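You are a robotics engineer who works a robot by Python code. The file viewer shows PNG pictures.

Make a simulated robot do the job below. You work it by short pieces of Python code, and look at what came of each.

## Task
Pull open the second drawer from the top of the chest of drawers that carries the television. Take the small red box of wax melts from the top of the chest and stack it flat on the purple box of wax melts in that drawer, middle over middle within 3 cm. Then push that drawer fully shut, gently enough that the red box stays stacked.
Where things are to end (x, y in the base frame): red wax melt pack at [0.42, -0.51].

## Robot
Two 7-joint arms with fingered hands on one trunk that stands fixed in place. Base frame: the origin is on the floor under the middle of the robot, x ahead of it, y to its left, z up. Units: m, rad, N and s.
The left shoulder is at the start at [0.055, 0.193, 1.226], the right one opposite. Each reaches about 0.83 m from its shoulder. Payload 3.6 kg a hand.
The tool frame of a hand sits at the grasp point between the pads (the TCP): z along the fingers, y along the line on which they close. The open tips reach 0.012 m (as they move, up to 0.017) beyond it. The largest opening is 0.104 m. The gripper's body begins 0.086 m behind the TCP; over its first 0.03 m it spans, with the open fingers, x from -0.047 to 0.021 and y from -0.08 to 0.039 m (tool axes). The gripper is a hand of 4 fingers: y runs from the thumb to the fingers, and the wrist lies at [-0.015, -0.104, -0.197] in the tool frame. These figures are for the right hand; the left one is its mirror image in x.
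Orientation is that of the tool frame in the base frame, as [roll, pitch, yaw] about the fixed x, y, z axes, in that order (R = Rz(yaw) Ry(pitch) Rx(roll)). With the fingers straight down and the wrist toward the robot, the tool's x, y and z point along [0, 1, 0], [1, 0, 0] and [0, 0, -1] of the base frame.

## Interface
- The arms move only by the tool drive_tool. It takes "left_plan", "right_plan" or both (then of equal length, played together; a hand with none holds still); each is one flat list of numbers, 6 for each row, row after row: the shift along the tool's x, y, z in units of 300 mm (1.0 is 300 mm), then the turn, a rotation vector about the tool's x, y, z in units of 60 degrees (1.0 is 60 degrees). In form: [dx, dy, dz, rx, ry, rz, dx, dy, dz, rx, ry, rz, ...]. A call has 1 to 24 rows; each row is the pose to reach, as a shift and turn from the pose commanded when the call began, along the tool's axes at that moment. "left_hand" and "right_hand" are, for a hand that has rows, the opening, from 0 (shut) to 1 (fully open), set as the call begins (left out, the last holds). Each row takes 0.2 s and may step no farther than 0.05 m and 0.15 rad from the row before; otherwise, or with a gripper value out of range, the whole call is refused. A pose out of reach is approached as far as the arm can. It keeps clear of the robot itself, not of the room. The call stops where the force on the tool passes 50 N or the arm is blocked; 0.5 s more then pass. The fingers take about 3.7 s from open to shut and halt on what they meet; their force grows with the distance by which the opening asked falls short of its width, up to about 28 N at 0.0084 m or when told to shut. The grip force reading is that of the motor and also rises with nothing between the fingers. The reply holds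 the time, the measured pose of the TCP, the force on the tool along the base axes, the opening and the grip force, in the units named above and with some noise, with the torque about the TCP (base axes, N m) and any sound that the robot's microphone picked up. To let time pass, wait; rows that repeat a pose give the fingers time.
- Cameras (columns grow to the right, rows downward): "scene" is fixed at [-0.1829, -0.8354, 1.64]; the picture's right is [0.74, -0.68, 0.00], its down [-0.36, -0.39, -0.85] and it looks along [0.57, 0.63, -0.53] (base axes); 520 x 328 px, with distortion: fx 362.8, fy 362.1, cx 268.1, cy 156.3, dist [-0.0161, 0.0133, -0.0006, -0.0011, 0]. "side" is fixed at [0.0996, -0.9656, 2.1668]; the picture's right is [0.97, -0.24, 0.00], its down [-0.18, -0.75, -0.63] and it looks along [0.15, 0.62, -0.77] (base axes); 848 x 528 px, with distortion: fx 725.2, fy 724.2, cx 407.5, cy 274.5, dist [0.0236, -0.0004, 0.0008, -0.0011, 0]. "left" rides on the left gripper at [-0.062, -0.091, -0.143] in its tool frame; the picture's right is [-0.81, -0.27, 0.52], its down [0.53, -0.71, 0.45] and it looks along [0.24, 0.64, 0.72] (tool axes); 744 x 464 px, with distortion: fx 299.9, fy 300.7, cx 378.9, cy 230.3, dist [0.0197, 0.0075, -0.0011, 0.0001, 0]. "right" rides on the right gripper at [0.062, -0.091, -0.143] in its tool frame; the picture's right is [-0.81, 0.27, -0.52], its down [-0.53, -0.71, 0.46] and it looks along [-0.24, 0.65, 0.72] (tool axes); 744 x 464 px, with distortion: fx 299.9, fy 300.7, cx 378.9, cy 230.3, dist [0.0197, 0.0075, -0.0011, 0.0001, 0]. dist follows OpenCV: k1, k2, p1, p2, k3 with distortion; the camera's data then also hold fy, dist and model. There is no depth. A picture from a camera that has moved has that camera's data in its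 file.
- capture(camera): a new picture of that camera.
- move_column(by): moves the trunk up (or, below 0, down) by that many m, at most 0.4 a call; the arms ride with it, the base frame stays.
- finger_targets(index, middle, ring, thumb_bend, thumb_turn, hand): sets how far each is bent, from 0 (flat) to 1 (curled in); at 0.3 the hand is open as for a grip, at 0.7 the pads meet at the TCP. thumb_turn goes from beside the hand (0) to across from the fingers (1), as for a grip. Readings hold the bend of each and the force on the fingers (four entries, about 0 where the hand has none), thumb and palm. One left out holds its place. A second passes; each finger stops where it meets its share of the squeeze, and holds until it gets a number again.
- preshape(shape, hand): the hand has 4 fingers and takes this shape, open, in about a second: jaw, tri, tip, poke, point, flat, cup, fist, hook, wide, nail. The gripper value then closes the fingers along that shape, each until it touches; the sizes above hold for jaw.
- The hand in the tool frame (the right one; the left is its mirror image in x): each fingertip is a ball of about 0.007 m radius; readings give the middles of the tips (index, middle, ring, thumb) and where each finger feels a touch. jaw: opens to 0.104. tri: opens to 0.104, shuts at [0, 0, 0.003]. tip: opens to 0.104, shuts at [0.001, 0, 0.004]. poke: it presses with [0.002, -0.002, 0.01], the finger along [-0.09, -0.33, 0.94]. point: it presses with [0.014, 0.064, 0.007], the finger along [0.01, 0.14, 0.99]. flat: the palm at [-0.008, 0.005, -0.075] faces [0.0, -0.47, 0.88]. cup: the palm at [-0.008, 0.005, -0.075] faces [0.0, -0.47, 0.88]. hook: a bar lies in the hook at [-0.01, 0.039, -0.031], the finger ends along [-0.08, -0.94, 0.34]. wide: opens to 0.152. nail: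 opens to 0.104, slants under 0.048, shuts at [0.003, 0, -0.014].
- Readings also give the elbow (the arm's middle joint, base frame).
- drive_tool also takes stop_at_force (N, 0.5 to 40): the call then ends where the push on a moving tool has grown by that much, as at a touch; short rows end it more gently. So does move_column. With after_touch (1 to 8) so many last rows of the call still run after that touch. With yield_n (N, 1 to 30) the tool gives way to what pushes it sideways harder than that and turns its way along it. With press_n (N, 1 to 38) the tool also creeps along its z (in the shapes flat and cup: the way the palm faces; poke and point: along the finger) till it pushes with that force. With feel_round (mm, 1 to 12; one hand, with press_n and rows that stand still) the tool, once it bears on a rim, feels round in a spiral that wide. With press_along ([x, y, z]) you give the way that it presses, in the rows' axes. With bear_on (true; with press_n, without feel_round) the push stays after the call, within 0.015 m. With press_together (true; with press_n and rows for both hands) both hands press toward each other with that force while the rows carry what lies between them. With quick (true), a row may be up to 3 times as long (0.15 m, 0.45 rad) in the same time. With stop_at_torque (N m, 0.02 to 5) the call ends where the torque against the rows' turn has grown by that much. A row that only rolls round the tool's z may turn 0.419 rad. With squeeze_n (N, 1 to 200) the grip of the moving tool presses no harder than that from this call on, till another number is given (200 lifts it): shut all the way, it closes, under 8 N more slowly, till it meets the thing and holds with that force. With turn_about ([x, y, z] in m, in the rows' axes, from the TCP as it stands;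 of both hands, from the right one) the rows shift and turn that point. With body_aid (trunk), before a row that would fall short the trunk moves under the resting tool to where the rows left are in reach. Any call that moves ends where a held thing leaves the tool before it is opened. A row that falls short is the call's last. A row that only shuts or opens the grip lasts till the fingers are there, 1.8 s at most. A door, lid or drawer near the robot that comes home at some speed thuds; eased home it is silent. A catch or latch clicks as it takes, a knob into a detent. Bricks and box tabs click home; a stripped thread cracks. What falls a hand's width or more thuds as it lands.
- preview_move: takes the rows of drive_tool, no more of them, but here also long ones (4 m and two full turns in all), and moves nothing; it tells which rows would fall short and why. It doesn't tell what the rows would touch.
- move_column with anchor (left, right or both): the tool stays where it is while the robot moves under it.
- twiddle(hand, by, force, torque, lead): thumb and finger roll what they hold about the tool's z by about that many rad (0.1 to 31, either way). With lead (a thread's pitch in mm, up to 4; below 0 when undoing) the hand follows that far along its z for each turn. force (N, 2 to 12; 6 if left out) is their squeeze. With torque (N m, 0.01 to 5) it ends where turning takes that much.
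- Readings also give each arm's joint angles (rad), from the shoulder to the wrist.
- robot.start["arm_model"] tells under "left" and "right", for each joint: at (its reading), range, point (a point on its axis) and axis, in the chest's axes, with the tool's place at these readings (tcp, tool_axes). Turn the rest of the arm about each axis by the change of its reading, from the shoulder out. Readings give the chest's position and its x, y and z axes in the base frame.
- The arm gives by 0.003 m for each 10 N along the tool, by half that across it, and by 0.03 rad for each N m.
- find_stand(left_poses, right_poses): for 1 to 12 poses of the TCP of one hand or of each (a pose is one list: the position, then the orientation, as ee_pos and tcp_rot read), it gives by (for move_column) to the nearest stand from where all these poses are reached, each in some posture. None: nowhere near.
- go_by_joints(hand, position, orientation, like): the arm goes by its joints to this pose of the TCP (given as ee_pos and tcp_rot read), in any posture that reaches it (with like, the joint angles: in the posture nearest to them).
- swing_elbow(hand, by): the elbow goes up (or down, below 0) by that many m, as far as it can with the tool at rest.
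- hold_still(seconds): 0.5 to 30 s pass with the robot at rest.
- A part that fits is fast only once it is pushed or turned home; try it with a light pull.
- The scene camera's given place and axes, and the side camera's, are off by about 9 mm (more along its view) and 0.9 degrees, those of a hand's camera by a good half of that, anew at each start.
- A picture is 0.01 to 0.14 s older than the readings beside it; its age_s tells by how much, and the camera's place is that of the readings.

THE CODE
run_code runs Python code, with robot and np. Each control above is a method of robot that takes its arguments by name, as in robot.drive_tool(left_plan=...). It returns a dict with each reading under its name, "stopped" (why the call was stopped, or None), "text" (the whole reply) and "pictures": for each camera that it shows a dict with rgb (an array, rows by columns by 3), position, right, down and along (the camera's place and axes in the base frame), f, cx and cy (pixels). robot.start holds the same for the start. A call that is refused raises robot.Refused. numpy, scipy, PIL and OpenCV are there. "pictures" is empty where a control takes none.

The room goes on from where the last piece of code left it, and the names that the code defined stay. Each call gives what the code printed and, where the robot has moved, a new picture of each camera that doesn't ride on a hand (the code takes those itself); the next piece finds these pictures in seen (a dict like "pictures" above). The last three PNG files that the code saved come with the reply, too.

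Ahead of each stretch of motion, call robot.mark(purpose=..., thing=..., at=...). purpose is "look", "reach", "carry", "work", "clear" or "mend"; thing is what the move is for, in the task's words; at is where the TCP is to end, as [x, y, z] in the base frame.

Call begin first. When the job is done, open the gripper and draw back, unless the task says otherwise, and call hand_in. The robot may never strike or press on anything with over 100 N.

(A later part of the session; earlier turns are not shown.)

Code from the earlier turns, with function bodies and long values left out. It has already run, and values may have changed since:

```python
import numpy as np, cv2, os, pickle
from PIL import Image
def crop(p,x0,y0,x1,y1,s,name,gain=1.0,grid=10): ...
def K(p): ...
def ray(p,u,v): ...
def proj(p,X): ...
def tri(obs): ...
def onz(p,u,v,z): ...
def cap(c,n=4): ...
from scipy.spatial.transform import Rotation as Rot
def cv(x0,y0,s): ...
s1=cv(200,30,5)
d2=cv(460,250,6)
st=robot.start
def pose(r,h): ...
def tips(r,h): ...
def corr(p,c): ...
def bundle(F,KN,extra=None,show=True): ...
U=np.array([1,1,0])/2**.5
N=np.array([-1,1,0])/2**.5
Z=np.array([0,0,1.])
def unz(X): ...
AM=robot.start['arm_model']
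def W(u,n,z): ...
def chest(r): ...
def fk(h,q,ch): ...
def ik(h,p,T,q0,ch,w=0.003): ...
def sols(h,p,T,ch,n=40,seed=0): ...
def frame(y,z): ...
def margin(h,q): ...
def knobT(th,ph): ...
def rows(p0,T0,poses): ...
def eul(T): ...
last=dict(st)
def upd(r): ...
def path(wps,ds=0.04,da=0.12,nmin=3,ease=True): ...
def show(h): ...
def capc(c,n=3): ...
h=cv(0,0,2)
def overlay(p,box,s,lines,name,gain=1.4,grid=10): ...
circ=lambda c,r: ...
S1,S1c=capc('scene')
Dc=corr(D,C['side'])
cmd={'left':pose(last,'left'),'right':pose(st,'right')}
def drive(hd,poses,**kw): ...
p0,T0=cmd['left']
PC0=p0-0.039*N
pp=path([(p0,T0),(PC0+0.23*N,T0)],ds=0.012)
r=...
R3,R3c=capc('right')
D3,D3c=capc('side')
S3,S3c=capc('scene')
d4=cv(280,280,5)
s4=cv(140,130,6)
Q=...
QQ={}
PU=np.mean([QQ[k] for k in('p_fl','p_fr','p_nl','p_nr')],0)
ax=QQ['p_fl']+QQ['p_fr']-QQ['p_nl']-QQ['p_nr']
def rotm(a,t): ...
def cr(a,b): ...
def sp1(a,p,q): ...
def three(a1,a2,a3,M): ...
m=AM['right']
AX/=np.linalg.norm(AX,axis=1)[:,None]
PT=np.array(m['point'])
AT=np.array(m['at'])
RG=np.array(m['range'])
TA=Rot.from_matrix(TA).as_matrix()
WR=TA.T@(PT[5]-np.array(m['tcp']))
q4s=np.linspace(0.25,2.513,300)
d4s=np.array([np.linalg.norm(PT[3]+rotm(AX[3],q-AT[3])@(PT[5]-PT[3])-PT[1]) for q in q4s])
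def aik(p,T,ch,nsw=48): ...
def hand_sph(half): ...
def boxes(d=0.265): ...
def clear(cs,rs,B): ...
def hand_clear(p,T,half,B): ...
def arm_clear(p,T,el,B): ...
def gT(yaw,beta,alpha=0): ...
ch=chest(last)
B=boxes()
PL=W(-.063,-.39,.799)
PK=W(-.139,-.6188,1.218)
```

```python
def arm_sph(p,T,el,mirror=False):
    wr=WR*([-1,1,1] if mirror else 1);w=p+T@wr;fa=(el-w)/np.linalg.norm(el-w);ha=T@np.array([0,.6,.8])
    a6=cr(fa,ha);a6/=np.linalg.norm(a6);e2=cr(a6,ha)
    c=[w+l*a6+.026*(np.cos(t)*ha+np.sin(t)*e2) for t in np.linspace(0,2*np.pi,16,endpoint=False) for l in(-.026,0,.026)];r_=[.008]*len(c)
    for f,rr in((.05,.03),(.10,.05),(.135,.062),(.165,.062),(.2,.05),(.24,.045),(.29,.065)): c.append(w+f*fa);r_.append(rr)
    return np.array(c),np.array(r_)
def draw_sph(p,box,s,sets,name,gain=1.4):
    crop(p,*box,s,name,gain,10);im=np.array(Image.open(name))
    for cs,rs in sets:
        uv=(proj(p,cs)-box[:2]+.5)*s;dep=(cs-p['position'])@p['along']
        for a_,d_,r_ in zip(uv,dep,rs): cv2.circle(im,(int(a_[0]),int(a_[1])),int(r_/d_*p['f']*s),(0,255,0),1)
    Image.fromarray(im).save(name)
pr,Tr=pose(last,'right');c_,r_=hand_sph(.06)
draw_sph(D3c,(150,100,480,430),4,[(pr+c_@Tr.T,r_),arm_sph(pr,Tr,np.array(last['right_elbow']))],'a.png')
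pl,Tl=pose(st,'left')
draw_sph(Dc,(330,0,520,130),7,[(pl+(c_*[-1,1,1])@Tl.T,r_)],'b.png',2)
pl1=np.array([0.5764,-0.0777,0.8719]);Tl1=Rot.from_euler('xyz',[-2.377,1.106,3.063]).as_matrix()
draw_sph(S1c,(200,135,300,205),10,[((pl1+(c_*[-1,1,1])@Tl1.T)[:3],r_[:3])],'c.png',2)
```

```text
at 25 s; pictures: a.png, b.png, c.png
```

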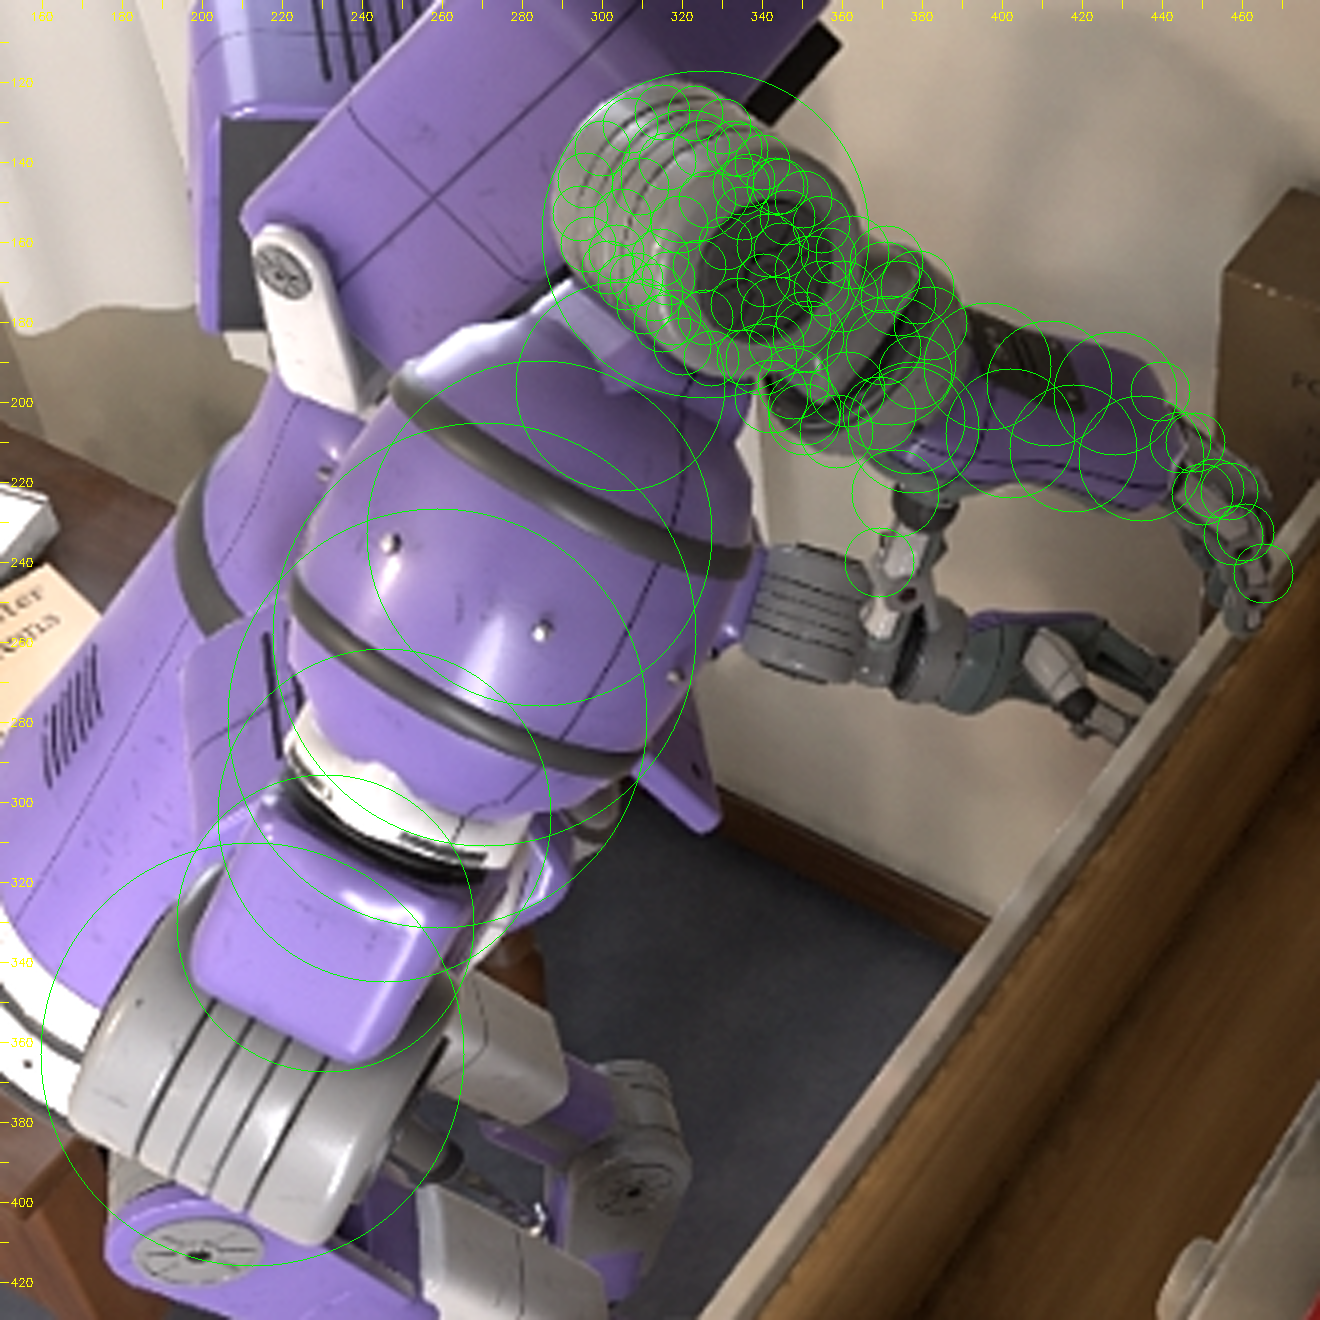

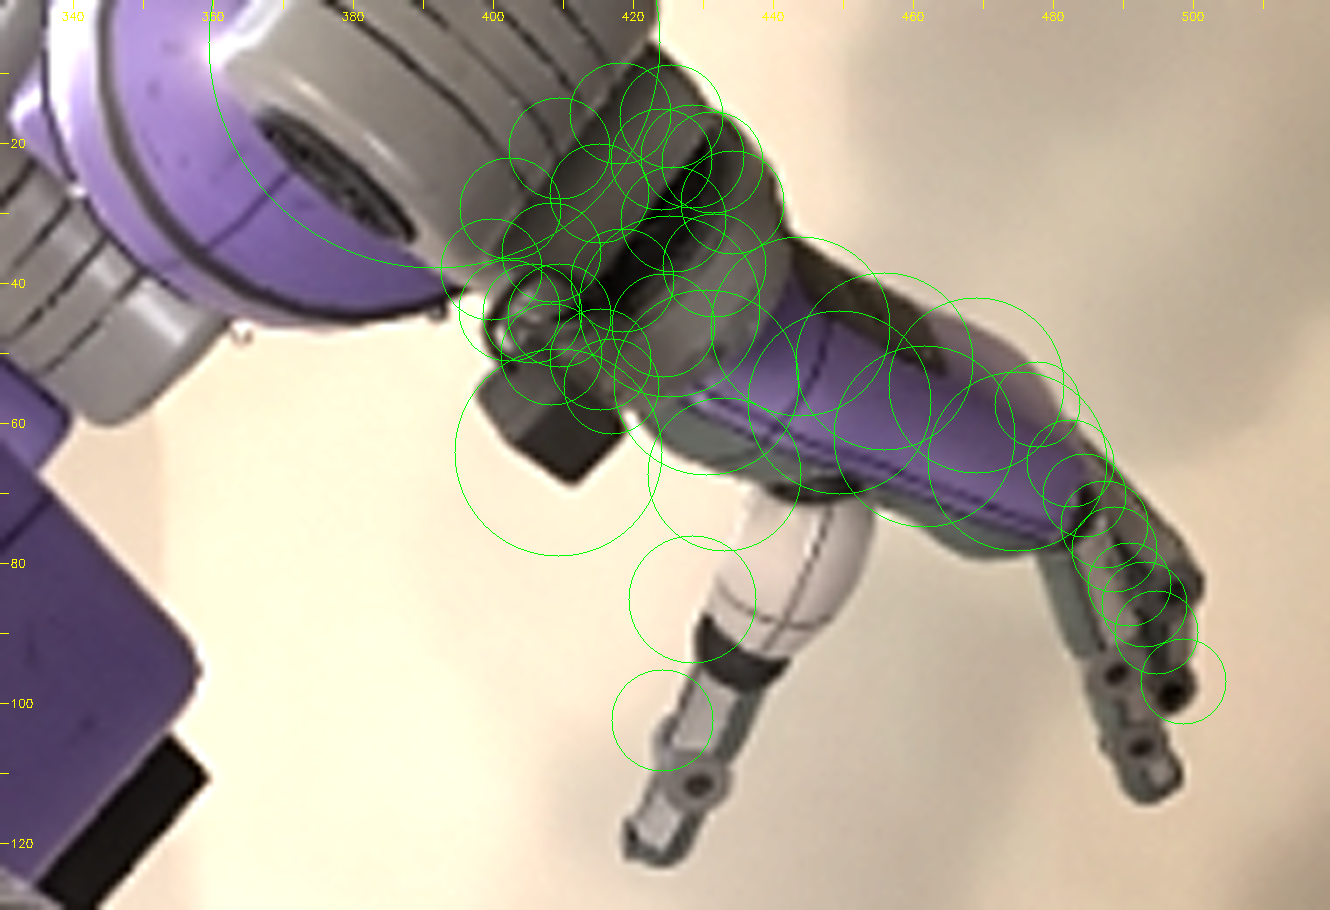

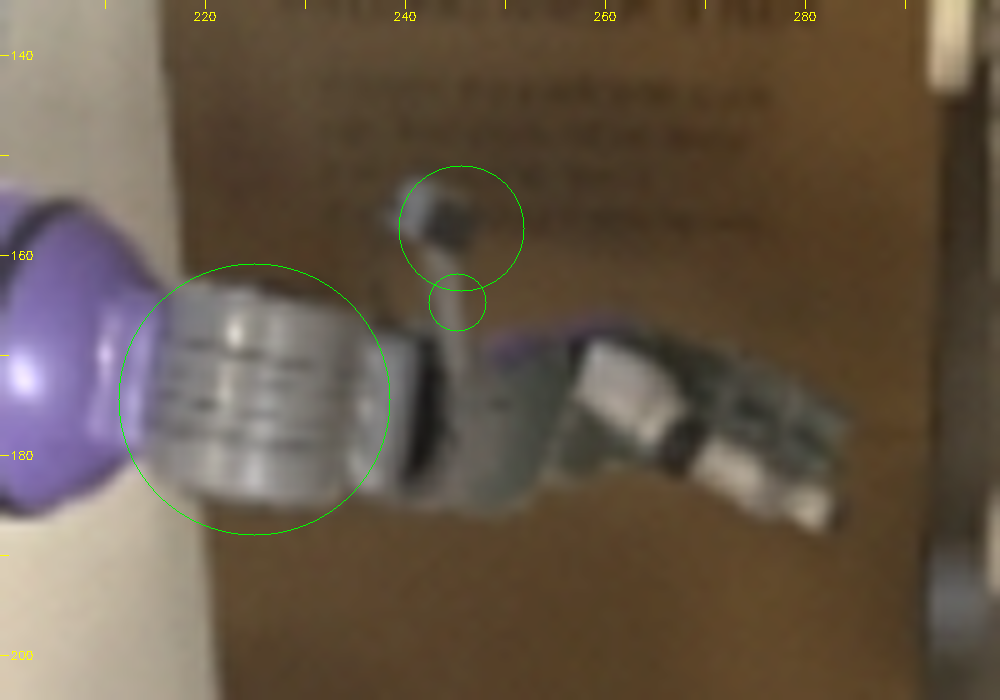

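```python
def hsp(half):
    c,r_=hand_sph(half);c[1]=(.065,-.101,-.157);r_[1]=.019;return c[1:],r_[1:]
HS=hsp(.062)
def full_clear(p,T,el,B):
    a_=clear(p+HS[0]@T.T,HS[1],B);b_=clear(*arm_sph(p,T,el),B);return a_,b_
for yaw in(-30,-20,-10,0):
    for beta in(5,10,15,20,25):
      for alpha in(0,-3,3):
        T=gT(yaw,beta,alpha)
        if (PL+T@WR)[2]<(PL+gT(yaw,beta)@WR)[2]-1e-4: continue
        a_=clear(PL+HS[0]@T.T,HS[1],B)
        if a_[0]<0.005: continue
        ss=[(mg,q,el,clear(*arm_sph(PL,T,el),B)) for mg,q,el in aik(PL,T,ch) if el@U<-.25 and q[6]<0.3]
        ss=[s_ for s_ in ss if s_[2][2]>1.08 and s_[2]@N>-.43]
        print(yaw,beta,alpha,a_,'arm',min(s_[3] for s_ in ss),max(s_[3] for s_ in ss))
for nm,p,T in(('place',PL,gT(-10,13)),('pick long',PK,gT(0,13)),('pick short',PK,gT(-90,13))):
    print(nm)
    for mg,q,el in aik(p,T,ch,24):
        if el@U<-.15: print('  ',round(mg,2),q.round(2),unz(el).round(2),full_clear(p,T,el,B))
```

```text
4) arm (0.0159, 'swall', 47) (0.0194, 'swall', 3)
-20 10 3 (0.0064, 'panel', 0) arm (0.0215, 'swall', 47) (0.0249, 'swall', 6)
-20 15 3 (0.0109, 'swall', 16) arm (0.0149, 'swall', 2) (0.0235, 'swall', 6)
-20 20 3 (0.0069, 'swall', 16) arm (0.0079, 'swall', 2) (0.0151, 'swall', 8)
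-10 10 0 (0.0122, 'swall', 16) arm (0.0147, 'swall', 47) (0.0249, 'swall', 6)
-10 10 3 (0.0175, 'panel', 0) arm (0.0222, 'swall', 47) (0.029, 'swall', 8)
-10 15 0 (0.0102, 'swall', 16) arm (0.0094, 'swall', 2) (0.0157, 'swall', 8)
-10 15 3 (0.0169, 'swall', 16) arm (0.0165, 'swall', 5) (0.0182, 'swall', 8)
-10 20 0 (0.0083, 'swall', 16) arm (0.0027, 'swall', 2) (0.0069, 'swall', 8)
-10 20 3 (0.0147, 'swall', 16) arm (0.0095, 'swall', 5) (0.0103, 'swall', 47)
-10 25 0 (0.0065, 'swall', 16) arm (-0.0053, 'swall', 2) (-0.0046, 'swall', 5)
-10 25 3 (0.0126, 'swall', 16) arm (0.0014, 'swall', 5) (0.0026, 'swall', 2)
0 5 0 (0.0152, 'panel', 0) arm (0.0197, 'swall', 47) (0.0247, 'swall', 8)
0 5 3 (0.0168, 'panel', 0) arm (0.028, 'swall', 8) (0.0342, 'swall', 8)
0 10 0 (0.0189, 'swall', 16) arm (0.0164, 'swall', 47) (0.0172, 'swall', 2)
0 10 3 (0.0262, 'swall', 16) arm (0.025, 'swall', 44) (0.0262, 'swall', 2)
0 15 0 (0.0189, 'swall', 18) arm (0.0119, 'swall', 8) (0.0131, 'swall', 2)
0 15 3 (0.0257, 'swall', 16) arm (0.0208, 'swall', 44) (0.0223, 'swall', 2)
0 20 0 (0.0189, 'swall', 16) arm (0.0059, 'swall', 8) (0.0085, 'swall', 2)
0 20 3 (0.0254, 'swall', 16) arm (0.0087, 'd1', 17) (0.0162, 'd1', 17)
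0 25 0 (0.0189, 'swall', 18) arm (-0.0046, 'd1', 17) (0.0005, 'd1', 17)
0 25 3 (0.0251, 'swall', 16) arm (-0.0058, 'd1', 17) (0.0007, 'd1', 15)
place
   0.44 [-0.48  0.73  0.48  2.07  1.46 -1.   -0.76] [-0.36 -0.22  1.06] ((0.011, 'swall', 16), (0.0117, 'swall', 47))
   0.44 [-0.48  0.73  0.48  2.07 -1.68  1.    2.38] [-0.36 -0.22  1.06] ((0.011, 'swall', 16), (0.0117, 'swall', 47))
   0.44 [-0.35  0.54  0.55  2.07  1.36 -1.23 -0.8 ] [-0.33 -0.19  1.02] ((0.011, 'swall', 16), (0.0047, 'panel', 50))
   0.44 [-0.35  0.54  0.55  2.07 -1.78  1.23  2.34] [-0.33 -0.19  1.02] ((0.011, 'swall', 16), (0.0047, 'panel', 50))
   0.44 [-0.22  0.36  0.64  2.07  1.25 -1.45 -0.86] [-0.29 -0.16  0.98] ((0.011, 'swall', 16), (-0.0232, 'panel', 50))
   0.44 [-0.22  0.36  0.64  2.07 -1.89  1.45  2.28] [-0.29 -0.16  0.98] ((0.011, 'swall', 16), (-0.0232, 'panel', 50))
   0.34 [-0.07  0.19  0.74  2.07  1.13 -1.67 -0.95] [-0.24 -0.15  0.95] ((0.011, 'swall', 16), (-0.0453, 'panel', 50))
   0.34 [-0.07  0.19  0.74  2.07 -2.01  1.67  2.19] [-0.24 -0.15  0.95] ((0.011, 'swall', 16), (-0.0453, 'panel', 50))
   0.14 [ 0.09  0.04  0.87  2.07  0.99 -1.87 -1.07] [-0.18 -0.15  0.92] ((0.011, 'swall', 16), (-0.0556, 'panel', 50))
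   0.14 [ 0.09  0.04  0.87  2.07 -2.15  1.87  2.08] [-0.18 -0.15  0.92] ((0.011, 'swall', 16), (-0.0556, 'panel', 50))
   0.39 [-0.74  2.18 -0.44  2.07  1.53  0.7  -0.05] [-0.17 -0.48  1.27] ((0.011, 'swall', 16), (0.0026, 'd1', 51))
   0.44 [-0.55  1.98 -0.46  2.07  1.37  0.47 -0.  ] [-0.23 -0.46  1.27] ((0.011, 'swall', 16), (0.0142, 'd1', 51))
   0.01 [ 2.96  1.35  2.48  2.07 -2.13 -0.25 -2.9 ] [-0.28 -0.43  1.26] ((0.011, 'swall', 16), (0.0195, 'swall', 8))
   0.01 [2.96 1.35 2.48 2.07 1.02 0.25 0.24] [-0.28 -0.43  1.26] ((0.011, 'swall', 16), (0.0195, 'swall', 8))
   0.1 [-0.18  1.8  -0.66  2.07 -2.13 -0.25 -2.9 ] [-0.28 -0.43  1.26] ((0.011, 'swall', 16), (0.0195, 'swall', 8))
   0.44 [-0.18  1.8  -0.66  2.07  1.02  0.25  0.24] [-0.28 -0.43  1.26] ((0.011, 'swall', 16), (0.0195, 'swall', 8))
   0.44 [ 1.03  1.7  -1.72  2.07 -0.25  0.15  1.4 ] [-0.33 -0.39  1.23] ((0.011, 'swall', 16), (0.0123, 'swall', 5))
   0.04 [-1.11  1.31  0.59  2.07  1.98 -0.31 -0.93] [-0.36 -0.35  1.2 ] ((0.011, 'swall', 16), (0.0117, 'swall', 2))
   0.04 [-1.11  1.31  0.59  2.07 -1.16  0.31  2.21] [-0.36 -0.35  1.2 ] ((0.011, 'swall', 16), (0.0117, 'swall', 2))
   0.01 [ 2.03  1.83 -2.55  2.07  1.98 -0.31 -0.93] [-0.36 -0.35  1.2 ] ((0.011, 'swall', 16), (0.0117, 'swall', 2))
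   0.01 [ 2.03  1.83 -2.55  2.07 -1.16  0.31  2.21] [-0.36 -0.35  1.2 ] ((0.011, 'swall', 16), (0.0117, 'swall', 2))
   0.35 [-0.8   1.12  0.45  2.07  1.72 -0.53 -0.77] [-0.37 -0.3   1.16] ((0.011, 'swall', 16), (0.0118, 'swall', 47))
   0.35 [-0.8   1.12  0.45  2.07 -1.42  0.53  2.37] [-0.37 -0.3   1.16] ((0.011, 'swall', 16), (0.0118, 'swall', 47))
   0.44 [-0.62  0.92  0.44  2.07  1.57 -0.76 -0.75] [-0.38 -0.26  1.11] ((0.011, 'swall', 16), (0.0117, 'swall', 47))
   0.44 [-0.62  0.92  0.44  2.07 -1.57  0.76  2.4 ] [-0.38 -0.26  1.11] ((0.011, 'swall', 16), (0.0117, 'swall', 47))
pick long
   0.07 [-0.02  2.49 -0.91  1.02 -2.59 -1.75 -1.77] [-0.17 -0.4   1.43] ((0.0048, 'dvd', 38), (0.004, 'tv', 12))
   0.07 [-0.02  2.49 -0.91  1.02  0.55  1.75  1.37] [-0.17 -0.4   1.43] ((0.0048, 'dvd', 38), (0.004, 'tv', 12))
   0.06 [ 0.1   2.41 -0.76  1.02 -2.8  -1.69 -1.65] [-0.2  -0.39  1.43] ((0.0048, 'dvd', 38), (0.0048, 'tv', 12))
   0.15 [ 0.1   2.41 -0.76  1.02  0.34  1.69  1.49] [-0.2  -0.39  1.43] ((0.0048, 'dvd', 38), (0.0048, 'tv', 12))
   0.25 [ 0.21  2.32 -0.6   1.02  0.13  1.66  1.62] [-0.22 -0.39  1.42] ((0.0048, 'dvd', 38), (0.0067, 'tv', 12))
   0.35 [ 0.3   2.21 -0.44  1.02 -0.09  1.66  1.75] [-0.25 -0.39  1.4 ] ((0.0048, 'dvd', 38), (0.0094, 'tv', 12))
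   0.02 [ 0.38  2.1  -0.28  1.02  2.84 -1.68 -1.26] [-0.27 -0.39  1.38] ((0.0048, 'dvd', 38), (0.0124, 'tv', 12))
   0.32 [ 0.38  2.1  -0.28  1.02 -0.3   1.68  1.88] [-0.27 -0.39  1.38] ((0.0048, 'dvd', 38), (0.0124, 'tv', 12))
   0.23 [ 0.43  1.98 -0.09  1.02  2.63 -1.74 -1.14] [-0.28 -0.4   1.35] ((0.0048, 'dvd', 38), (0.0154, 'tv', 13))
   0.27 [ 0.43  1.98 -0.09  1.02 -0.51  1.74  2.  ] [-0.28 -0.4   1.35] ((0.0048, 'dvd', 38), (0.0154, 'tv', 13))
   0.2 [ 0.42  1.85  0.15  1.02  2.43 -1.81 -1.03] [-0.29 -0.41  1.32] ((0.0048, 'dvd', 38), (0.0148, 'tv', 13))
   0.2 [ 0.42  1.85  0.15  1.02 -0.71  1.81  2.11] [-0.29 -0.41  1.32] ((0.0048, 'dvd', 38), (0.0148, 'tv', 13))
   0.1 [ 0.22  1.74  0.57  1.02  2.23 -1.91 -0.93] [-0.29 -0.42  1.29] ((0.0048, 'dvd', 38), (0.0146, 'tv', 13))
   0.1 [ 0.22  1.74  0.57  1.02 -0.91  1.91  2.21] [-0.29 -0.42  1.29] ((0.0048, 'dvd', 38), (0.0146, 'tv', 13))
pick short
   0.45 [ 1.94  1.88 -0.94  1.9   1.45 -1.55  0.85] [-0.36 -0.34  1.25] ((0.0245, 'tv', 32), (0.1132, 'top', 50))
   0.45 [ 1.94  1.88 -0.94  1.9  -1.69  1.55 -2.29] [-0.36 -0.34  1.25] ((0.0245, 'tv', 32), (0.1132, 'top', 50))
   0.24 [-0.47  1.34  1.66  1.9   1.3  -1.77  0.81] [-0.34 -0.37  1.2 ] ((0.0245, 'tv', 32), (0.0859, 'top', 50))
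   0.24 [-0.47  1.34  1.66  1.9  -1.84  1.77 -2.33] [-0.34 -0.37  1.2 ] ((0.0245, 'tv', 32), (0.0859, 'top', 50))
   0.24 [ 2.67  1.8  -1.48  1.9   1.3  -1.77  0.81] [-0.34 -0.37  1.2 ] ((0.0245, 'tv', 32), (0.0859, 'top', 50))
   0.24 [ 2.67  1.8  -1.48  1.9  -1.84  1.77 -2.33] [-0.34 -0.37  1.2 ] ((0.0245, 'tv', 32), (0.0859, 'top', 50))
   0.03 [ 0.34  1.29  1.04  1.9   1.14 -1.98  0.73] [-0.31 -0.4   1.16] ((0.0245, 'tv', 32), (0.0547, 'top', 51))
   0.03 [ 0.34  1.29  1.04  1.9  -2.01  1.98 -2.41] [-0.31 -0.4   1.16] ((0.0245, 'tv', 32), (0.0547, 'top', 51))
   0.06 [ 0.9   2.5  -0.72  1.9   2.15 -0.7   0.64] [-0.31 -0.25  1.45] ((0.0245, 'tv', 32), (0.1636, 'tv', 8))
   0.06 [ 0.9   2.5  -0.72  1.9  -0.99  0.7  -2.5 ] [-0.31 -0.25  1.45] ((0.0245, 'tv', 32), (0.1636, 'tv', 8))
   0.22 [ 1.08  2.34 -0.67  1.9   1.91 -0.9   0.78] [-0.34 -0.26  1.4 ] ((0.0245, 'tv', 32), (0.1623, 'tv', 8))
   0.22 [ 1.08  2.34 -0.67  1.9  -1.23  0.9  -2.36] [-0.34 -0.26  1.4 ] ((0.0245, 'tv', 32), (0.1623, 'tv', 8))
   0.38 [ 1.28  2.18 -0.66  1.9   1.74 -1.11  0.84] [-0.36 -0.28  1.35] ((0.0245, 'tv', 32), (0.1618, 'tv', 8))
   0.38 [ 1.28  2.18 -0.66  1.9  -1.4   1.11 -2.3 ] [-0.36 -0.28  1.35] ((0.0245, 'tv', 32), (0.1618, 'tv', 8))
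   0.54 [ 1.53  2.02 -0.72  1.9   1.59 -1.33  0.86] [-0.37 -0.31  1.3 ] ((0.0245, 'tv', 32), (0.1403, 'top', 50))
   0.54 [ 1.53  2.02 -0.72  1.9  -1.55  1.33 -2.28] [-0.37 -0.31  1.3 ] ((0.0245, 'tv', 32), (0.1403, 'top', 50))
at 25 s; pictures: none, as the robot has not moved
```

```python
for k,o in {'screen_bl':[(R3c,*h(751,141)),(S3c,*s1(811,205))],'screen_br':[(S3c,455,165),(D3c,616.5,488)],'bezel_br':[(S3c,459,184),(D3c,610,514)],'dvd_n1':[(S3c,*s1(604,680)),(D3c,*d2(133,770))],'dvd_n2':[(S3c,*s1(926,680)),(D3c,*d2(648,1025))]}.items():
    X,e=tri(o);print(k,unz(X),e)
pr,Tr=cmd['right']
for yaw in(0,-10,-20):
  for beta,alpha in((10,3),(6,3),(14,3)):
    Tp=gT(-90,beta,alpha);Tq=gT(yaw,beta,alpha)
    wp=[(PK+.06*Z,Tp),(PK,Tp),(PK+.05*Z,Tp),(W(-.1,-.45,1.25),Tp),(W(-.063,-.40,1.12),gT(-55,beta,alpha)),(W(-.063,-.39,1.0),Tq),(W(-.063,-.39,.93),Tq),(W(-.063,-.39,.86),Tq),(PL,Tq)]
    print(yaw,beta,robot.preview_move(right_plan=rows(pr,Tr,wp))['text'].split('\n')[0])
Tq=gT(-10,10,3)
for z in(1.05,1.0,.93,.86,.8):
    p=W(-.063,-.39,z);print(z)
    for mg,q,el in aik(p,Tq,ch,90):
        if el@U<-.1 and q[4]+q[6]<-3 and q[0]<2.3: print('  ',round(mg,2),q.round(2),unz(el).round(2),full_clear(p,Tq,el,B))
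```

```text
screen_bl [ 0.3592 -0.6984  1.2926] [[-0.4, 0.5], [0.2, -0.3]]
screen_br [-0.1514 -0.783   1.2859] [[-0.3, -0.2], [0.2, 0.3]]
bezel_br [-0.1745 -0.7887  1.2594] [[-0.2, -0.1], [0.1, 0.2]]
dvd_n1 [-0.0498 -0.548   1.2109] [[-0.4, -0.2], [0.3, 0.5]]
dvd_n2 [-0.0535 -0.6881  1.2169] [[0.0, 0.0], [-0.0, -0.1]]
0 10 right hand would fall short: row 5, 6, 7, 8, 9 (row 5: joint 4 at its end (1 is at the shoulder); short by 0.069 m and 0.279 rad; another posture of the arm reaches the last pose; with body_aid the robot looks for a place from which the rows are in reach)
0 6 right hand would fall short: row 5, 6, 7, 8, 9 (row 5: joint 4 at its end (1 is at the shoulder); short by 0.075 m and 0.314 rad; another posture of the arm reaches the last pose; with body_aid the robot looks for a place from which the rows are in reach)
0 14 right hand would fall short: row 5, 6, 7, 8, 9 (row 5: joint 4 at its end (1 is at the shoulder); short by 0.06 m and 0.244 rad; another posture of the arm reaches the last pose; with body_aid the robot looks for a place from which the rows are in reach)
-10 10 right hand would fall short: row 5, 6, 7, 8, 9 (row 5: joint 4 at its end (1 is at the shoulder); short by 0.069 m and 0.279 rad; another posture of the arm reaches the last pose; with body_aid the robot looks for a place from which the rows are in reach)
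-10 6 right hand would fall short: row 5, 6, 7, 8, 9 (row 5: joint 4 at its end (1 is at the shoulder); short by 0.075 m and 0.314 rad; another posture of the arm reaches the last pose; with body_aid the robot looks for a place from which the rows are in reach)
-10 14 right hand would fall short: row 5, 6, 7, 8, 9 (row 5: joint 4 at its end (1 is at the shoulder); short by 0.06 m and 0.244 rad; another posture of the arm reaches the last pose; with body_aid the robot looks for a place from which the rows are in reach)
-20 10 right hand would fall short: row 5, 6, 7, 8, 9 (row 5: joint 4 at its end (1 is at the shoulder); short by 0.069 m and 0.279 rad; another posture of the arm reaches the last pose; with body_aid the robot looks for a place from which the rows are in reach)
-20 6 right hand would fall short: row 5, 6, 7, 8, 9 (row 5: joint 4 at its end (1 is at the shoulder); short by 0.075 m and 0.314 rad; another posture of the arm reaches the last pose; with body_aid the robot looks for a place from which the rows are in reach)
-20 14 right hand would fall short: row 5, 6, 7, 8, 9 (row 5: joint 4 at its end (1 is at the shoulder); short by 0.06 m and 0.244 rad; another posture of the arm reaches the last pose; with body_aid the robot looks for a place from which the rows are in reach)
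1.05
1.0
   0.03 [ 0.34  2.54 -0.99  2.46 -2.4  -0.46 -2.32] [-0.22 -0.34  1.47] ((0.0383, 'k1', 25), (0.0597, 'd1', 9))
   0.05 [ 0.41  2.5  -1.    2.46 -2.53 -0.42 -2.2 ] [-0.23 -0.33  1.46] ((0.0383, 'k1', 25), (0.0605, 'd1', 9))
   0.05 [ 0.48  2.47 -1.01  2.46 -2.69 -0.38 -2.05] [-0.25 -0.32  1.46] ((0.0383, 'k1', 25), (0.0618, 'd1', 9))
0.93
   0.0 [-0.16  2.49 -0.86  2.4  -1.75 -0.65 -3.  ] [-0.15 -0.42  1.42] ((0.0418, 'k1', 23), (0.0644, 'd1', 18))
   0.03 [-0.1   2.45 -0.87  2.4  -1.79 -0.59 -2.97] [-0.16 -0.42  1.42] ((0.0418, 'k1', 23), (0.0636, 'd1', 15))
   0.06 [-0.03  2.41 -0.88  2.4  -1.84 -0.52 -2.94] [-0.18 -0.41  1.42] ((0.0418, 'k1', 23), (0.0627, 'd1', 15))
   0.1 [ 0.04  2.37 -0.9   2.4  -1.9  -0.46 -2.9 ] [-0.2  -0.41  1.41] ((0.0418, 'k1', 23), (0.0615, 'd1', 15))
   0.12 [ 0.11  2.33 -0.92  2.4  -1.97 -0.4  -2.84] [-0.22 -0.4   1.41] ((0.0418, 'k1', 23), (0.0601, 'd1', 12))
   0.12 [ 0.18  2.29 -0.94  2.4  -2.06 -0.34 -2.76] [-0.23 -0.39  1.41] ((0.0418, 'k1', 23), (0.0585, 'd1', 12))
   0.12 [ 0.26  2.25 -0.97  2.4  -2.19 -0.28 -2.65] [-0.25 -0.39  1.4 ] ((0.0418, 'k1', 23), (0.0569, 'd1', 12))
   0.12 [ 0.34  2.22 -1.01  2.4  -2.38 -0.23 -2.47] [-0.27 -0.38  1.39] ((0.0418, 'k1', 23), (0.0556, 'd1', 12))
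   0.12 [ 0.44  2.19 -1.05  2.4  -2.66 -0.19 -2.21] [-0.28 -0.37  1.39] ((0.0418, 'k1', 23), (0.0554, 'd1', 12))
0.86
   0.05 [ 0.22  1.97 -0.96  2.27 -2.01 -0.14 -2.95] [-0.28 -0.41  1.32] ((0.0514, 'swall', 41), (0.0451, 'd1', 50))
   0.24 [ 0.36  1.94 -1.05  2.27 -2.37 -0.09 -2.62] [-0.3  -0.4   1.31] ((0.0514, 'swall', 41), (0.0499, 'd1', 50))
0.8
at 25 s; pictures: scene, side
```

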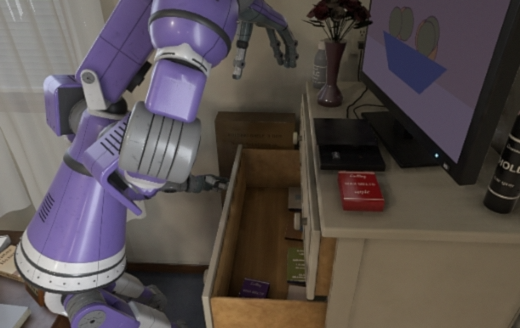

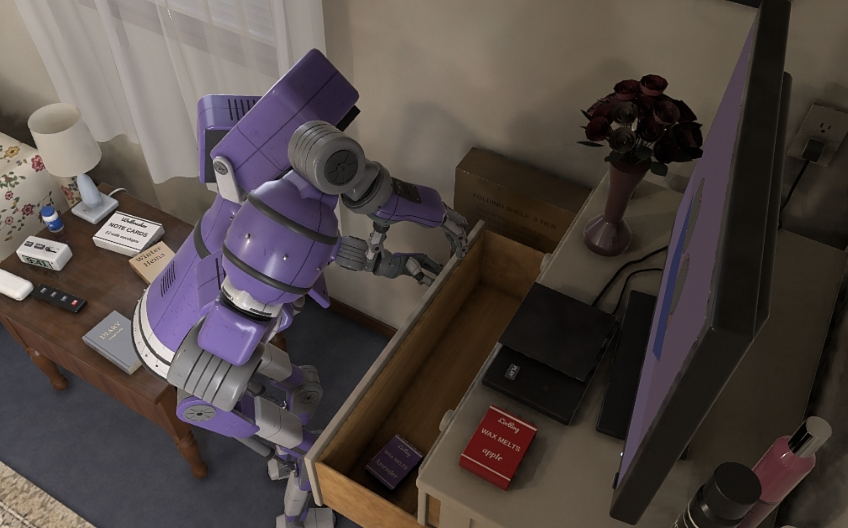

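```python
B=boxes();B['tv']=((-.18,-.85,1.255),(.05,-.745,1.75));B['tv2']=((.05,-.85,1.255),(.39,-.69,1.75));B['dvd']=((-.052,-.69,1.2),(.15,-.541,1.222));B['dvdcase']=((.01,-.69,1.2),(.15,-.541,1.232))
print('can',unz(onz(S3c,499,203,1.201)));B['can']=((-.23,-.88,1.2),(-.13,-.79,1.45))
be,al=10,1.5
Tp=gT(0,be,al);Tq=gT(-8,be,al)
PRE=W(-.141,-.605,1.295)
for nm,p,T in(('pre',PRE,Tp),('pick',PK,Tp),('out',W(-.14,-.5,1.25),Tp),('mid',W(-.14,-.42,1.13),Tp),('mid2',W(-.11,-.41,1.03),Tp),('in',W(-.07,-.40,.95),Tp),('in2',W(-.06,-.395,.87),Tq),('pl',PL,Tq)):
    print(nm)
    for mg,q,el in sorted(aik(p,T,ch,30),key=lambda a:-a[2][2]):
        if el@U<-.1 and q[4]+q[6]>-1 and q[0]<2.3 and q[5]>0 and mg>.08: print('  ',round(mg,2),q.round(2),unz(el).round(2),full_clear(p,T,el,B))
q0=np.array(last['right_joint angles'])
best=max([s_ for s_ in aik(PRE,Tp,ch,60) if s_[1][5]>0 and s_[2]@U<-.15 and s_[1][0]<1.5],key=lambda a:a[0]);q1=best[1];print(best)
for f in np.linspace(0,1,11):
    p,T,pts=fk('right',q0+(q1-q0)*f,ch);print(round(f,1),unz(p),unz(T[:,2]).round(2),full_clear(p,T,pts[3],B))
```

```text
1.89  2.6 ] [-0.35 -0.36  1.26] ((0.0409, 'dvd', 38), (0.1247, 'top', 51))
mid
   0.14 [ 1.34  2.42 -1.05  2.14 -0.5   1.21  2.04] [-0.37 -0.22  1.37] ((0.0506, 'd1', 37), (0.0989, 'top', 5))
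   0.23 [ 1.55  2.34 -1.09  2.14 -0.64  1.31  2.2 ] [-0.39 -0.22  1.32] ((0.0506, 'd1', 37), (0.0981, 'top', 5))
   0.31 [ 1.79  2.26 -1.16  2.14 -0.76  1.44  2.35] [-0.4  -0.24  1.27] ((0.0506, 'd1', 37), (0.098, 'top', 5))
   0.37 [ 2.06  2.2  -1.26  2.14 -0.86  1.57  2.48] [-0.4  -0.25  1.22] ((0.0506, 'd1', 37), (0.0983, 'top', 5))
   0.28 [-0.78  0.99  1.74  2.14 -0.94  1.72  2.6 ] [-0.39 -0.27  1.17] ((0.0506, 'd1', 37), (0.0981, 'top', 2))
   0.13 [-0.45  1.    1.58  2.14 -1.    1.88  2.71] [-0.37 -0.3   1.13] ((0.0506, 'd1', 37), (0.098, 'top', 2))
mid2
   0.14 [ 0.78  2.43 -1.14  2.28 -0.13  0.71  1.48] [-0.31 -0.28  1.43] ((0.0301, 'k1', 36), (0.0503, 'd1', 11))
   0.21 [ 1.01  2.36 -1.2   2.28 -0.42  0.76  1.76] [-0.34 -0.27  1.4 ] ((0.0301, 'k1', 36), (0.0447, 'd1', 11))
   0.23 [ 1.27  2.3  -1.28  2.28 -0.65  0.86  2.  ] [-0.37 -0.26  1.35] ((0.0301, 'k1', 36), (0.0418, 'd1', 11))
   0.23 [ 1.54  2.25 -1.39  2.28 -0.83  1.    2.18] [-0.39 -0.25  1.3 ] ((0.0301, 'k1', 36), (0.0402, 'd1', 8))
   0.23 [ 1.84  2.23 -1.52  2.28 -0.97  1.15  2.31] [-0.4  -0.24  1.25] ((0.0301, 'k1', 36), (0.0397, 'top', 14))
   0.14 [-1.01  0.91  1.49  2.28 -1.08  1.32  2.42] [-0.4  -0.24  1.2 ] ((0.0301, 'k1', 36), (0.0397, 'top', 14))
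   0.23 [ 2.13  2.24 -1.65  2.28 -1.08  1.32  2.42] [-0.4  -0.24  1.2 ] ((0.0301, 'k1', 36), (0.0397, 'top', 14))
   0.23 [-0.72  0.88  1.36  2.28 -1.17  1.5   2.51] [-0.39 -0.25  1.14] ((0.0301, 'k1', 36), (0.0401, 'top', 14))
   0.23 [-0.45  0.83  1.26  2.28 -1.24  1.68  2.58] [-0.37 -0.26  1.09] ((0.0301, 'k1', 36), (0.0405, 'top', 11))
   0.14 [-0.2   0.77  1.18  2.28 -1.3   1.87  2.64] [-0.34 -0.27  1.05] ((0.0301, 'k1', 36), (0.0408, 'top', 11))
in
   0.1 [-0.01  2.47 -0.89  2.32  0.96  0.62  0.42] [-0.17 -0.4   1.43] ((0.0283, 'k1', 23), (0.0301, 'd1', 15))
   0.19 [ 0.19  2.35 -0.93  2.32  0.67  0.48  0.68] [-0.22 -0.39  1.42] ((0.0283, 'k1', 23), (0.0285, 'd1', 15))
   0.19 [ 0.42  2.25 -1.    2.32  0.21  0.39  1.11] [-0.27 -0.37  1.4 ] ((0.0283, 'k1', 23), (0.0298, 'd1', 12))
   0.19 [ 0.69  2.16 -1.13  2.32 -0.33  0.4   1.62] [-0.31 -0.35  1.37] ((0.0283, 'k1', 23), (0.0362, 'd1', 12))
   0.19 [ 1.02  2.09 -1.31  2.32 -0.75  0.51  2.01] [-0.35 -0.33  1.34] ((0.0283, 'k1', 23), (0.0344, 'd1', 14))
   0.19 [ 1.4   2.06 -1.55  2.32 -1.01  0.66  2.23] [-0.37 -0.31  1.29] ((0.0283, 'k1', 23), (0.0308, 'd1', 14))
   0.19 [ 1.79  2.08 -1.79  2.32 -1.18  0.84  2.37] [-0.39 -0.29  1.24] ((0.0283, 'k1', 23), (0.0293, 'd1', 14))
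   0.14 [-1.01  1.    1.16  2.32 -1.3   1.02  2.45] [-0.39 -0.27  1.19] ((0.0283, 'k1', 23), (0.0288, 'd1', 14))
   0.19 [ 2.13  2.14 -1.98  2.32 -1.3   1.02  2.45] [-0.39 -0.27  1.19] ((0.0283, 'k1', 23), (0.0288, 'd1', 14))
   0.19 [-0.73  0.91  1.02  2.32 -1.39  1.22  2.5 ] [-0.39 -0.26  1.14] ((0.0283, 'k1', 23), (0.0286, 'd1', 14))
   0.19 [-0.49  0.81  0.94  2.32 -1.46  1.41  2.53] [-0.37 -0.25  1.09] ((0.0283, 'k1', 23), (0.0285, 'd1', 14))
   0.19 [-0.29  0.7   0.9   2.32 -1.53  1.61  2.54] [-0.34 -0.24  1.04] ((0.0283, 'k1', 23), (0.0285, 'd1', 14))
   0.19 [-0.11  0.58  0.89  2.32 -1.6   1.81  2.54] [-0.3  -0.24  1.  ] ((0.0283, 'k1', 23), (0.0285, 'd1', 14))
in2
   0.25 [-0.34  2.28 -0.7   2.26  1.47  0.6  -0.02] [-0.17 -0.45  1.35] ((0.0489, 'k1', 11), (0.0249, 'd1', 50))
   0.25 [-0.13  2.15 -0.76  2.26  1.33  0.41  0.05] [-0.22 -0.44  1.35] ((0.0489, 'k1', 11), (0.0316, 'd1', 50))
   0.14 [-0.5   2.43 -0.69  2.26  1.56  0.79 -0.03] [-0.12 -0.46  1.35] ((0.0489, 'k1', 11), (0.0193, 'd1', 50))
   0.25 [ 0.14  2.02 -0.9   2.26  1.03  0.22  0.29] [-0.27 -0.41  1.33] ((0.0489, 'k1', 11), (0.04, 'd1', 50))
   0.25 [ 0.54  1.93 -1.17  2.26 -0.09  0.12  1.35] [-0.31 -0.39  1.31] ((0.0489, 'k1', 11), (0.0493, 'd1', 12))
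   0.25 [ 1.09  1.89 -1.58  2.26 -1.08  0.24  2.27] [-0.34 -0.36  1.28] ((0.0489, 'k1', 11), (0.0539, 'd1', 14))
   0.25 [ 1.63  1.93 -1.99  2.26 -1.35  0.43  2.48] [-0.37 -0.33  1.24] ((0.0489, 'k1', 11), (0.0493, 'd1', 14))
   0.25 [ 2.02  2.03 -2.25  2.26 -1.48  0.62  2.54] [-0.38 -0.3   1.2 ] ((0.0489, 'k1', 11), (0.0483, 'd1', 14))
   0.25 [-0.85  0.99  0.76  2.26 -1.57  0.82  2.55] [-0.39 -0.27  1.16] ((0.0489, 'k1', 11), (0.048, 'd1', 14))
   0.18 [ 2.29  2.15 -2.38  2.26 -1.57  0.82  2.55] [-0.39 -0.27  1.16] ((0.0489, 'k1', 11), (0.048, 'd1', 14))
   0.25 [-0.65  0.85  0.7   2.26 -1.64  1.01  2.55] [-0.38 -0.24  1.11] ((0.0489, 'k1', 11), (0.0479, 'd1', 14))
   0.25 [-0.48  0.71  0.69  2.26 -1.7   1.21  2.52] [-0.36 -0.22  1.07] ((0.0489, 'k1', 11), (0.048, 'd1', 14))
   0.25 [-0.34  0.57  0.7   2.26 -1.77  1.4   2.49] [-0.33 -0.2   1.02] ((0.0489, 'k1', 11), (0.0402, 'panel', 50))
   0.25 [-0.2   0.43  0.74  2.26 -1.84  1.59  2.45] [-0.3  -0.18  0.99] ((0.0489, 'k1', 11), (0.0145, 'panel', 51))
   0.23 [-0.06  0.3   0.79  2.26 -1.92  1.77  2.39] [-0.25 -0.18  0.96] ((0.0489, 'k1', 11), (-0.0106, 'panel', 51))
pl
   0.41 [-0.65  2.11 -0.43  2.11  1.57  0.56 -0.18] [-0.19 -0.47  1.28] ((0.0168, 'swall', 16), (0.0088, 'd1', 51))
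   0.29 [-0.78  2.27 -0.44  2.11  1.66  0.75 -0.17] [-0.14 -0.48  1.28] ((0.0168, 'swall', 16), (0.0021, 'd1', 51))
   0.41 [-0.48  1.95 -0.48  2.11  1.46  0.37 -0.16] [-0.24 -0.45  1.27] ((0.0168, 'swall', 16), (0.0193, 'd1', 51))
   0.41 [-0.17  1.8  -0.66  2.11  1.22  0.19 -0.01] [-0.28 -0.43  1.26] ((0.0168, 'swall', 16), (0.0269, 'swall', 8))
   0.41 [ 0.68  1.7  -1.38  2.11 -0.2   0.07  1.33] [-0.32 -0.4   1.24] ((0.0168, 'swall', 16), (0.0192, 'swall', 5))
   0.22 [ 1.77  1.76 -2.35  2.11 -1.28  0.22  2.32] [-0.35 -0.37  1.21] ((0.0168, 'swall', 16), (0.0192, 'swall', 2))
   0.19 [-0.96  1.24  0.51  2.11 -1.48  0.4   2.44] [-0.37 -0.33  1.18] ((0.0168, 'swall', 16), (0.0186, 'swall', 47))
   0.39 [-0.76  1.08  0.44  2.11 -1.59  0.59  2.45] [-0.38 -0.29  1.15] ((0.0168, 'swall', 16), (0.0187, 'swall', 47))
   0.41 [-0.62  0.92  0.44  2.11 -1.67  0.78  2.44] [-0.38 -0.26  1.11] ((0.0168, 'swall', 16), (0.0187, 'swall', 47))
   0.41 [-0.51  0.76  0.47  2.11 -1.74  0.96  2.4 ] [-0.36 -0.23  1.07] ((0.0168, 'swall', 16), (0.0187, 'swall', 47))
   0.41 [-0.4   0.61  0.51  2.11 -1.81  1.15  2.36] [-0.34 -0.2   1.03] ((0.0168, 'swall', 16), (0.014, 'panel', 50))
   0.41 [-0.29  0.46  0.57  2.11 -1.89  1.33  2.31] [-0.31 -0.17  1.  ] ((0.0168, 'swall', 16), (-0.0082, 'panel', 50))
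   0.41 [-0.19  0.31  0.65  2.11 -1.97  1.5   2.24] [-0.28 -0.16  0.97] ((0.0168, 'swall', 16), (-0.0291, 'panel', 50))
   0.33 [-0.07  0.18  0.73  2.11 -2.06  1.67  2.16] [-0.23 -0.15  0.95] ((0.0168, 'swall', 16), (-0.043, 'panel', 50))
   0.17 [ 0.05  0.05  0.83  2.11 -2.17  1.84  2.06] [-0.18 -0.14  0.93] ((0.0168, 'swall', 16), (-0.0515, 'panel', 50))
(np.float64(0.22049996559321672), array([ 0.3159,  2.3451, -0.4586,  0.9176, -0.0124,  1.7863,  1.7722]), array([ 0.0984, -0.4254,  1.4326]))
0.0 [-0.0402 -0.4193  1.428 ] [ 0.  0. -1.] ((0.202, 'tv2', 38), (0.2648, 'top', 54))
0.1 [-0.0218 -0.4318  1.4195] [ 0.23  0.31 -0.92] ((0.1837, 'dvdcase', 38), (0.2612, 'top', 54))
0.2 [-0.0067 -0.4556  1.4138] [ 0.49  0.45 -0.74] ((0.1548, 'dvdcase', 38), (0.2507, 'tv', 11))
0.3 [ 0.0006 -0.4897  1.4052] [ 0.73  0.38 -0.56] ((0.1294, 'dvd', 38), (0.2074, 'tv', 14))
0.4 [-0.0031 -0.5285  1.3902] [ 0.87  0.15 -0.46] ((0.1112, 'dvd', 32), (0.1686, 'tv', 14))
0.5 [-0.0188 -0.5648  1.3689] [ 0.87 -0.13 -0.48] ((0.0835, 'tv', 0), (0.1355, 'tv', 14))
0.6 [-0.044  -0.5923  1.3443] [ 0.72 -0.35 -0.6 ] ((0.0768, 'tv', 0), (0.1082, 'tv', 17))
0.7 [-0.0739 -0.6077  1.3212] [ 0.48 -0.43 -0.76] ((0.0835, 'dvd', 32), (0.0871, 'tv', 14))
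0.8 [-0.103  -0.6119  1.304 ] [ 0.22 -0.34 -0.91] ((0.0852, 'dvd', 32), (0.0765, 'tv', 14))
0.9 [-0.1262 -0.6091  1.2952] [ 0.03 -0.11 -0.99] ((0.0727, 'tv', 14), (0.0712, 'tv', 12))
1.0 [-0.141  -0.6052  1.2949] [-0.03  0.17 -0.98] ((0.0664, 'tv', 13), (0.0682, 'tv', 12))
at 25 s; pictures: none, as the robot has not moved
```

```python
PRE=W(-.141,-.612,1.285)
best=max([s_ for s_ in aik(PRE,Tp,ch,60) if s_[1][5]>0 and s_[2]@U<-.15 and s_[1][0]<1.5],key=lambda a:a[0]);q1=best[1]
robot.mark(purpose='reach',thing='small red box of wax melts',at=[float(x) for x in PK])
r=upd(robot.preshape(shape='wide',hand='right'))
try:
    r=upd(robot.go_by_joints(hand='right',position=[float(x) for x in PRE],orientation=eul(Tp),like=[float(x) for x in q1]))
    print(r['text'])
    cmd['right']=(PRE,Tp) if not r['stopped'] else pose(last,'right')
except robot.Refused as e: print('refused',e)
show('right');show('left')
R4,R4c=capc('right')
redc=W(-.1385,-.6188,1.225)
def rect(c,yaw,a=.05,b=.0375):
    e1=np.cos(np.radians(yaw))*U+np.sin(np.radians(yaw))*N;e2=np.cross(Z,e1)
    return [c+i*a*e1+j*b*e2 for i,j in((1,1),(1,-1),(-1,-1),(-1,1),(1,1))]
overlay(R4c,(0,0,744,464),2,[(rect(redc,0),(0,255,0)),(rect(redc-.024*Z,0),(0,255,255))],'a.png',1.4,20)
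```

```text
t: 31.0
left_ee_pos: [0.439, 0.0487, 0.8484]
left_tcp_rot: [-2.056, 1.068, -2.892]
left_contact_force: [8.5, -3.3, 4.1]
left_wrist_torque: [-0.24, 0.06, 0.3]
left_finger_gap: 0.0201
left_grasp_force: 27.6
left_shape: tri
left_bend: [0.66, 0.62, 1.0, 0.62, 1.0]
left_finger forces: [42.6, 20.2, 0.0, 0.0, 31.9, 0.0]
left_fingertips: [[-0.0088, 0.013, 0.0032], [0.0092, 0.0187, 0.0027], [0.0259, -0.004, -0.0654], [-0.0007, -0.0168, 0.0018]]
left_touch: [[-0.0112, 0.0144, 0.0041], [0.0093, 0.0198, -0.002], -, [0.0011, -0.0166, -0.0065]]
left_joint angles: [0.169, 0.422, -0.569, 2.051, -0.452, -0.656, 2.559]
left_elbow: [0.0136, 0.3043, 0.9365]
right_ee_pos: [0.3336, -0.5327, 1.2831]
right_tcp_rot: [-3.114, -0.178, 2.352]
right_contact_force: [-0.2, 0.2, 1.6]
right_wrist_torque: [-0.02, -0.05, -0.01]
right_finger_gap: 0.1511
right_grasp_force: 0.0
right_shape: wide
right_bend: [0.14, 0.16, 0.13, 0.0, 1.0]
right_finger forces: [0.1, 0.1, 0.0, 0.1, 0.0, 0.0]
right_fingertips: [[0.0059, 0.0824, -0.0133], [-0.0117, 0.0837, -0.0131], [-0.028, 0.0844, -0.0175], [0.0002, -0.0839, -0.015]]
right_joint angles: [0.279, 2.328, -0.454, 0.894, -0.007, 1.782, 1.756]
right_elbow: [0.1048, -0.4258, 1.4286]
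trunk travel left (down, up): [-0.455, 0.081]
chest position: [0.0377, -0.0005, 1.2341]
chest axes: [[0.9231, 0.0001, -0.3846], [0.0, 1.0, 0.0003], [0.3846, -0.0003, 0.9231]]
right t 31.0 stop None unz [-0.1408 -0.6126  1.2831] y [ 1.     0.001 -0.027] z [-0.027  0.177 -0.984] F [-0.   0.3  1.6] gap 0.1511 grip 0.0 ff [0.1, 0.1, 0.0, 0.1, 0.0, 0.0] q [0.279, 2.328, -0.454, 0.894, -0.007, 1.782, 1.756] elb [-0.227  -0.3752  1.4286] chest [0.0377, -0.0005, 1.2341]
left t 31.0 stop None unz [ 0.3449 -0.276   0.8484] y [ 0.905  0.005 -0.426] z [-0.1   -0.969 -0.225] F [ 3.7 -8.3  4.1] gap 0.0201 grip 27.6 ff [42.6, 20.2, 0.0, 0.0, 31.9, 0.0] q [0.169, 0.422, -0.569, 2.051, -0.452, -0.656, 2.559] elb [0.2248 0.2056 0.9365] chest [0.0377, -0.0005, 1.2341]
at 31 s; pictures: scene, side, a.png
```

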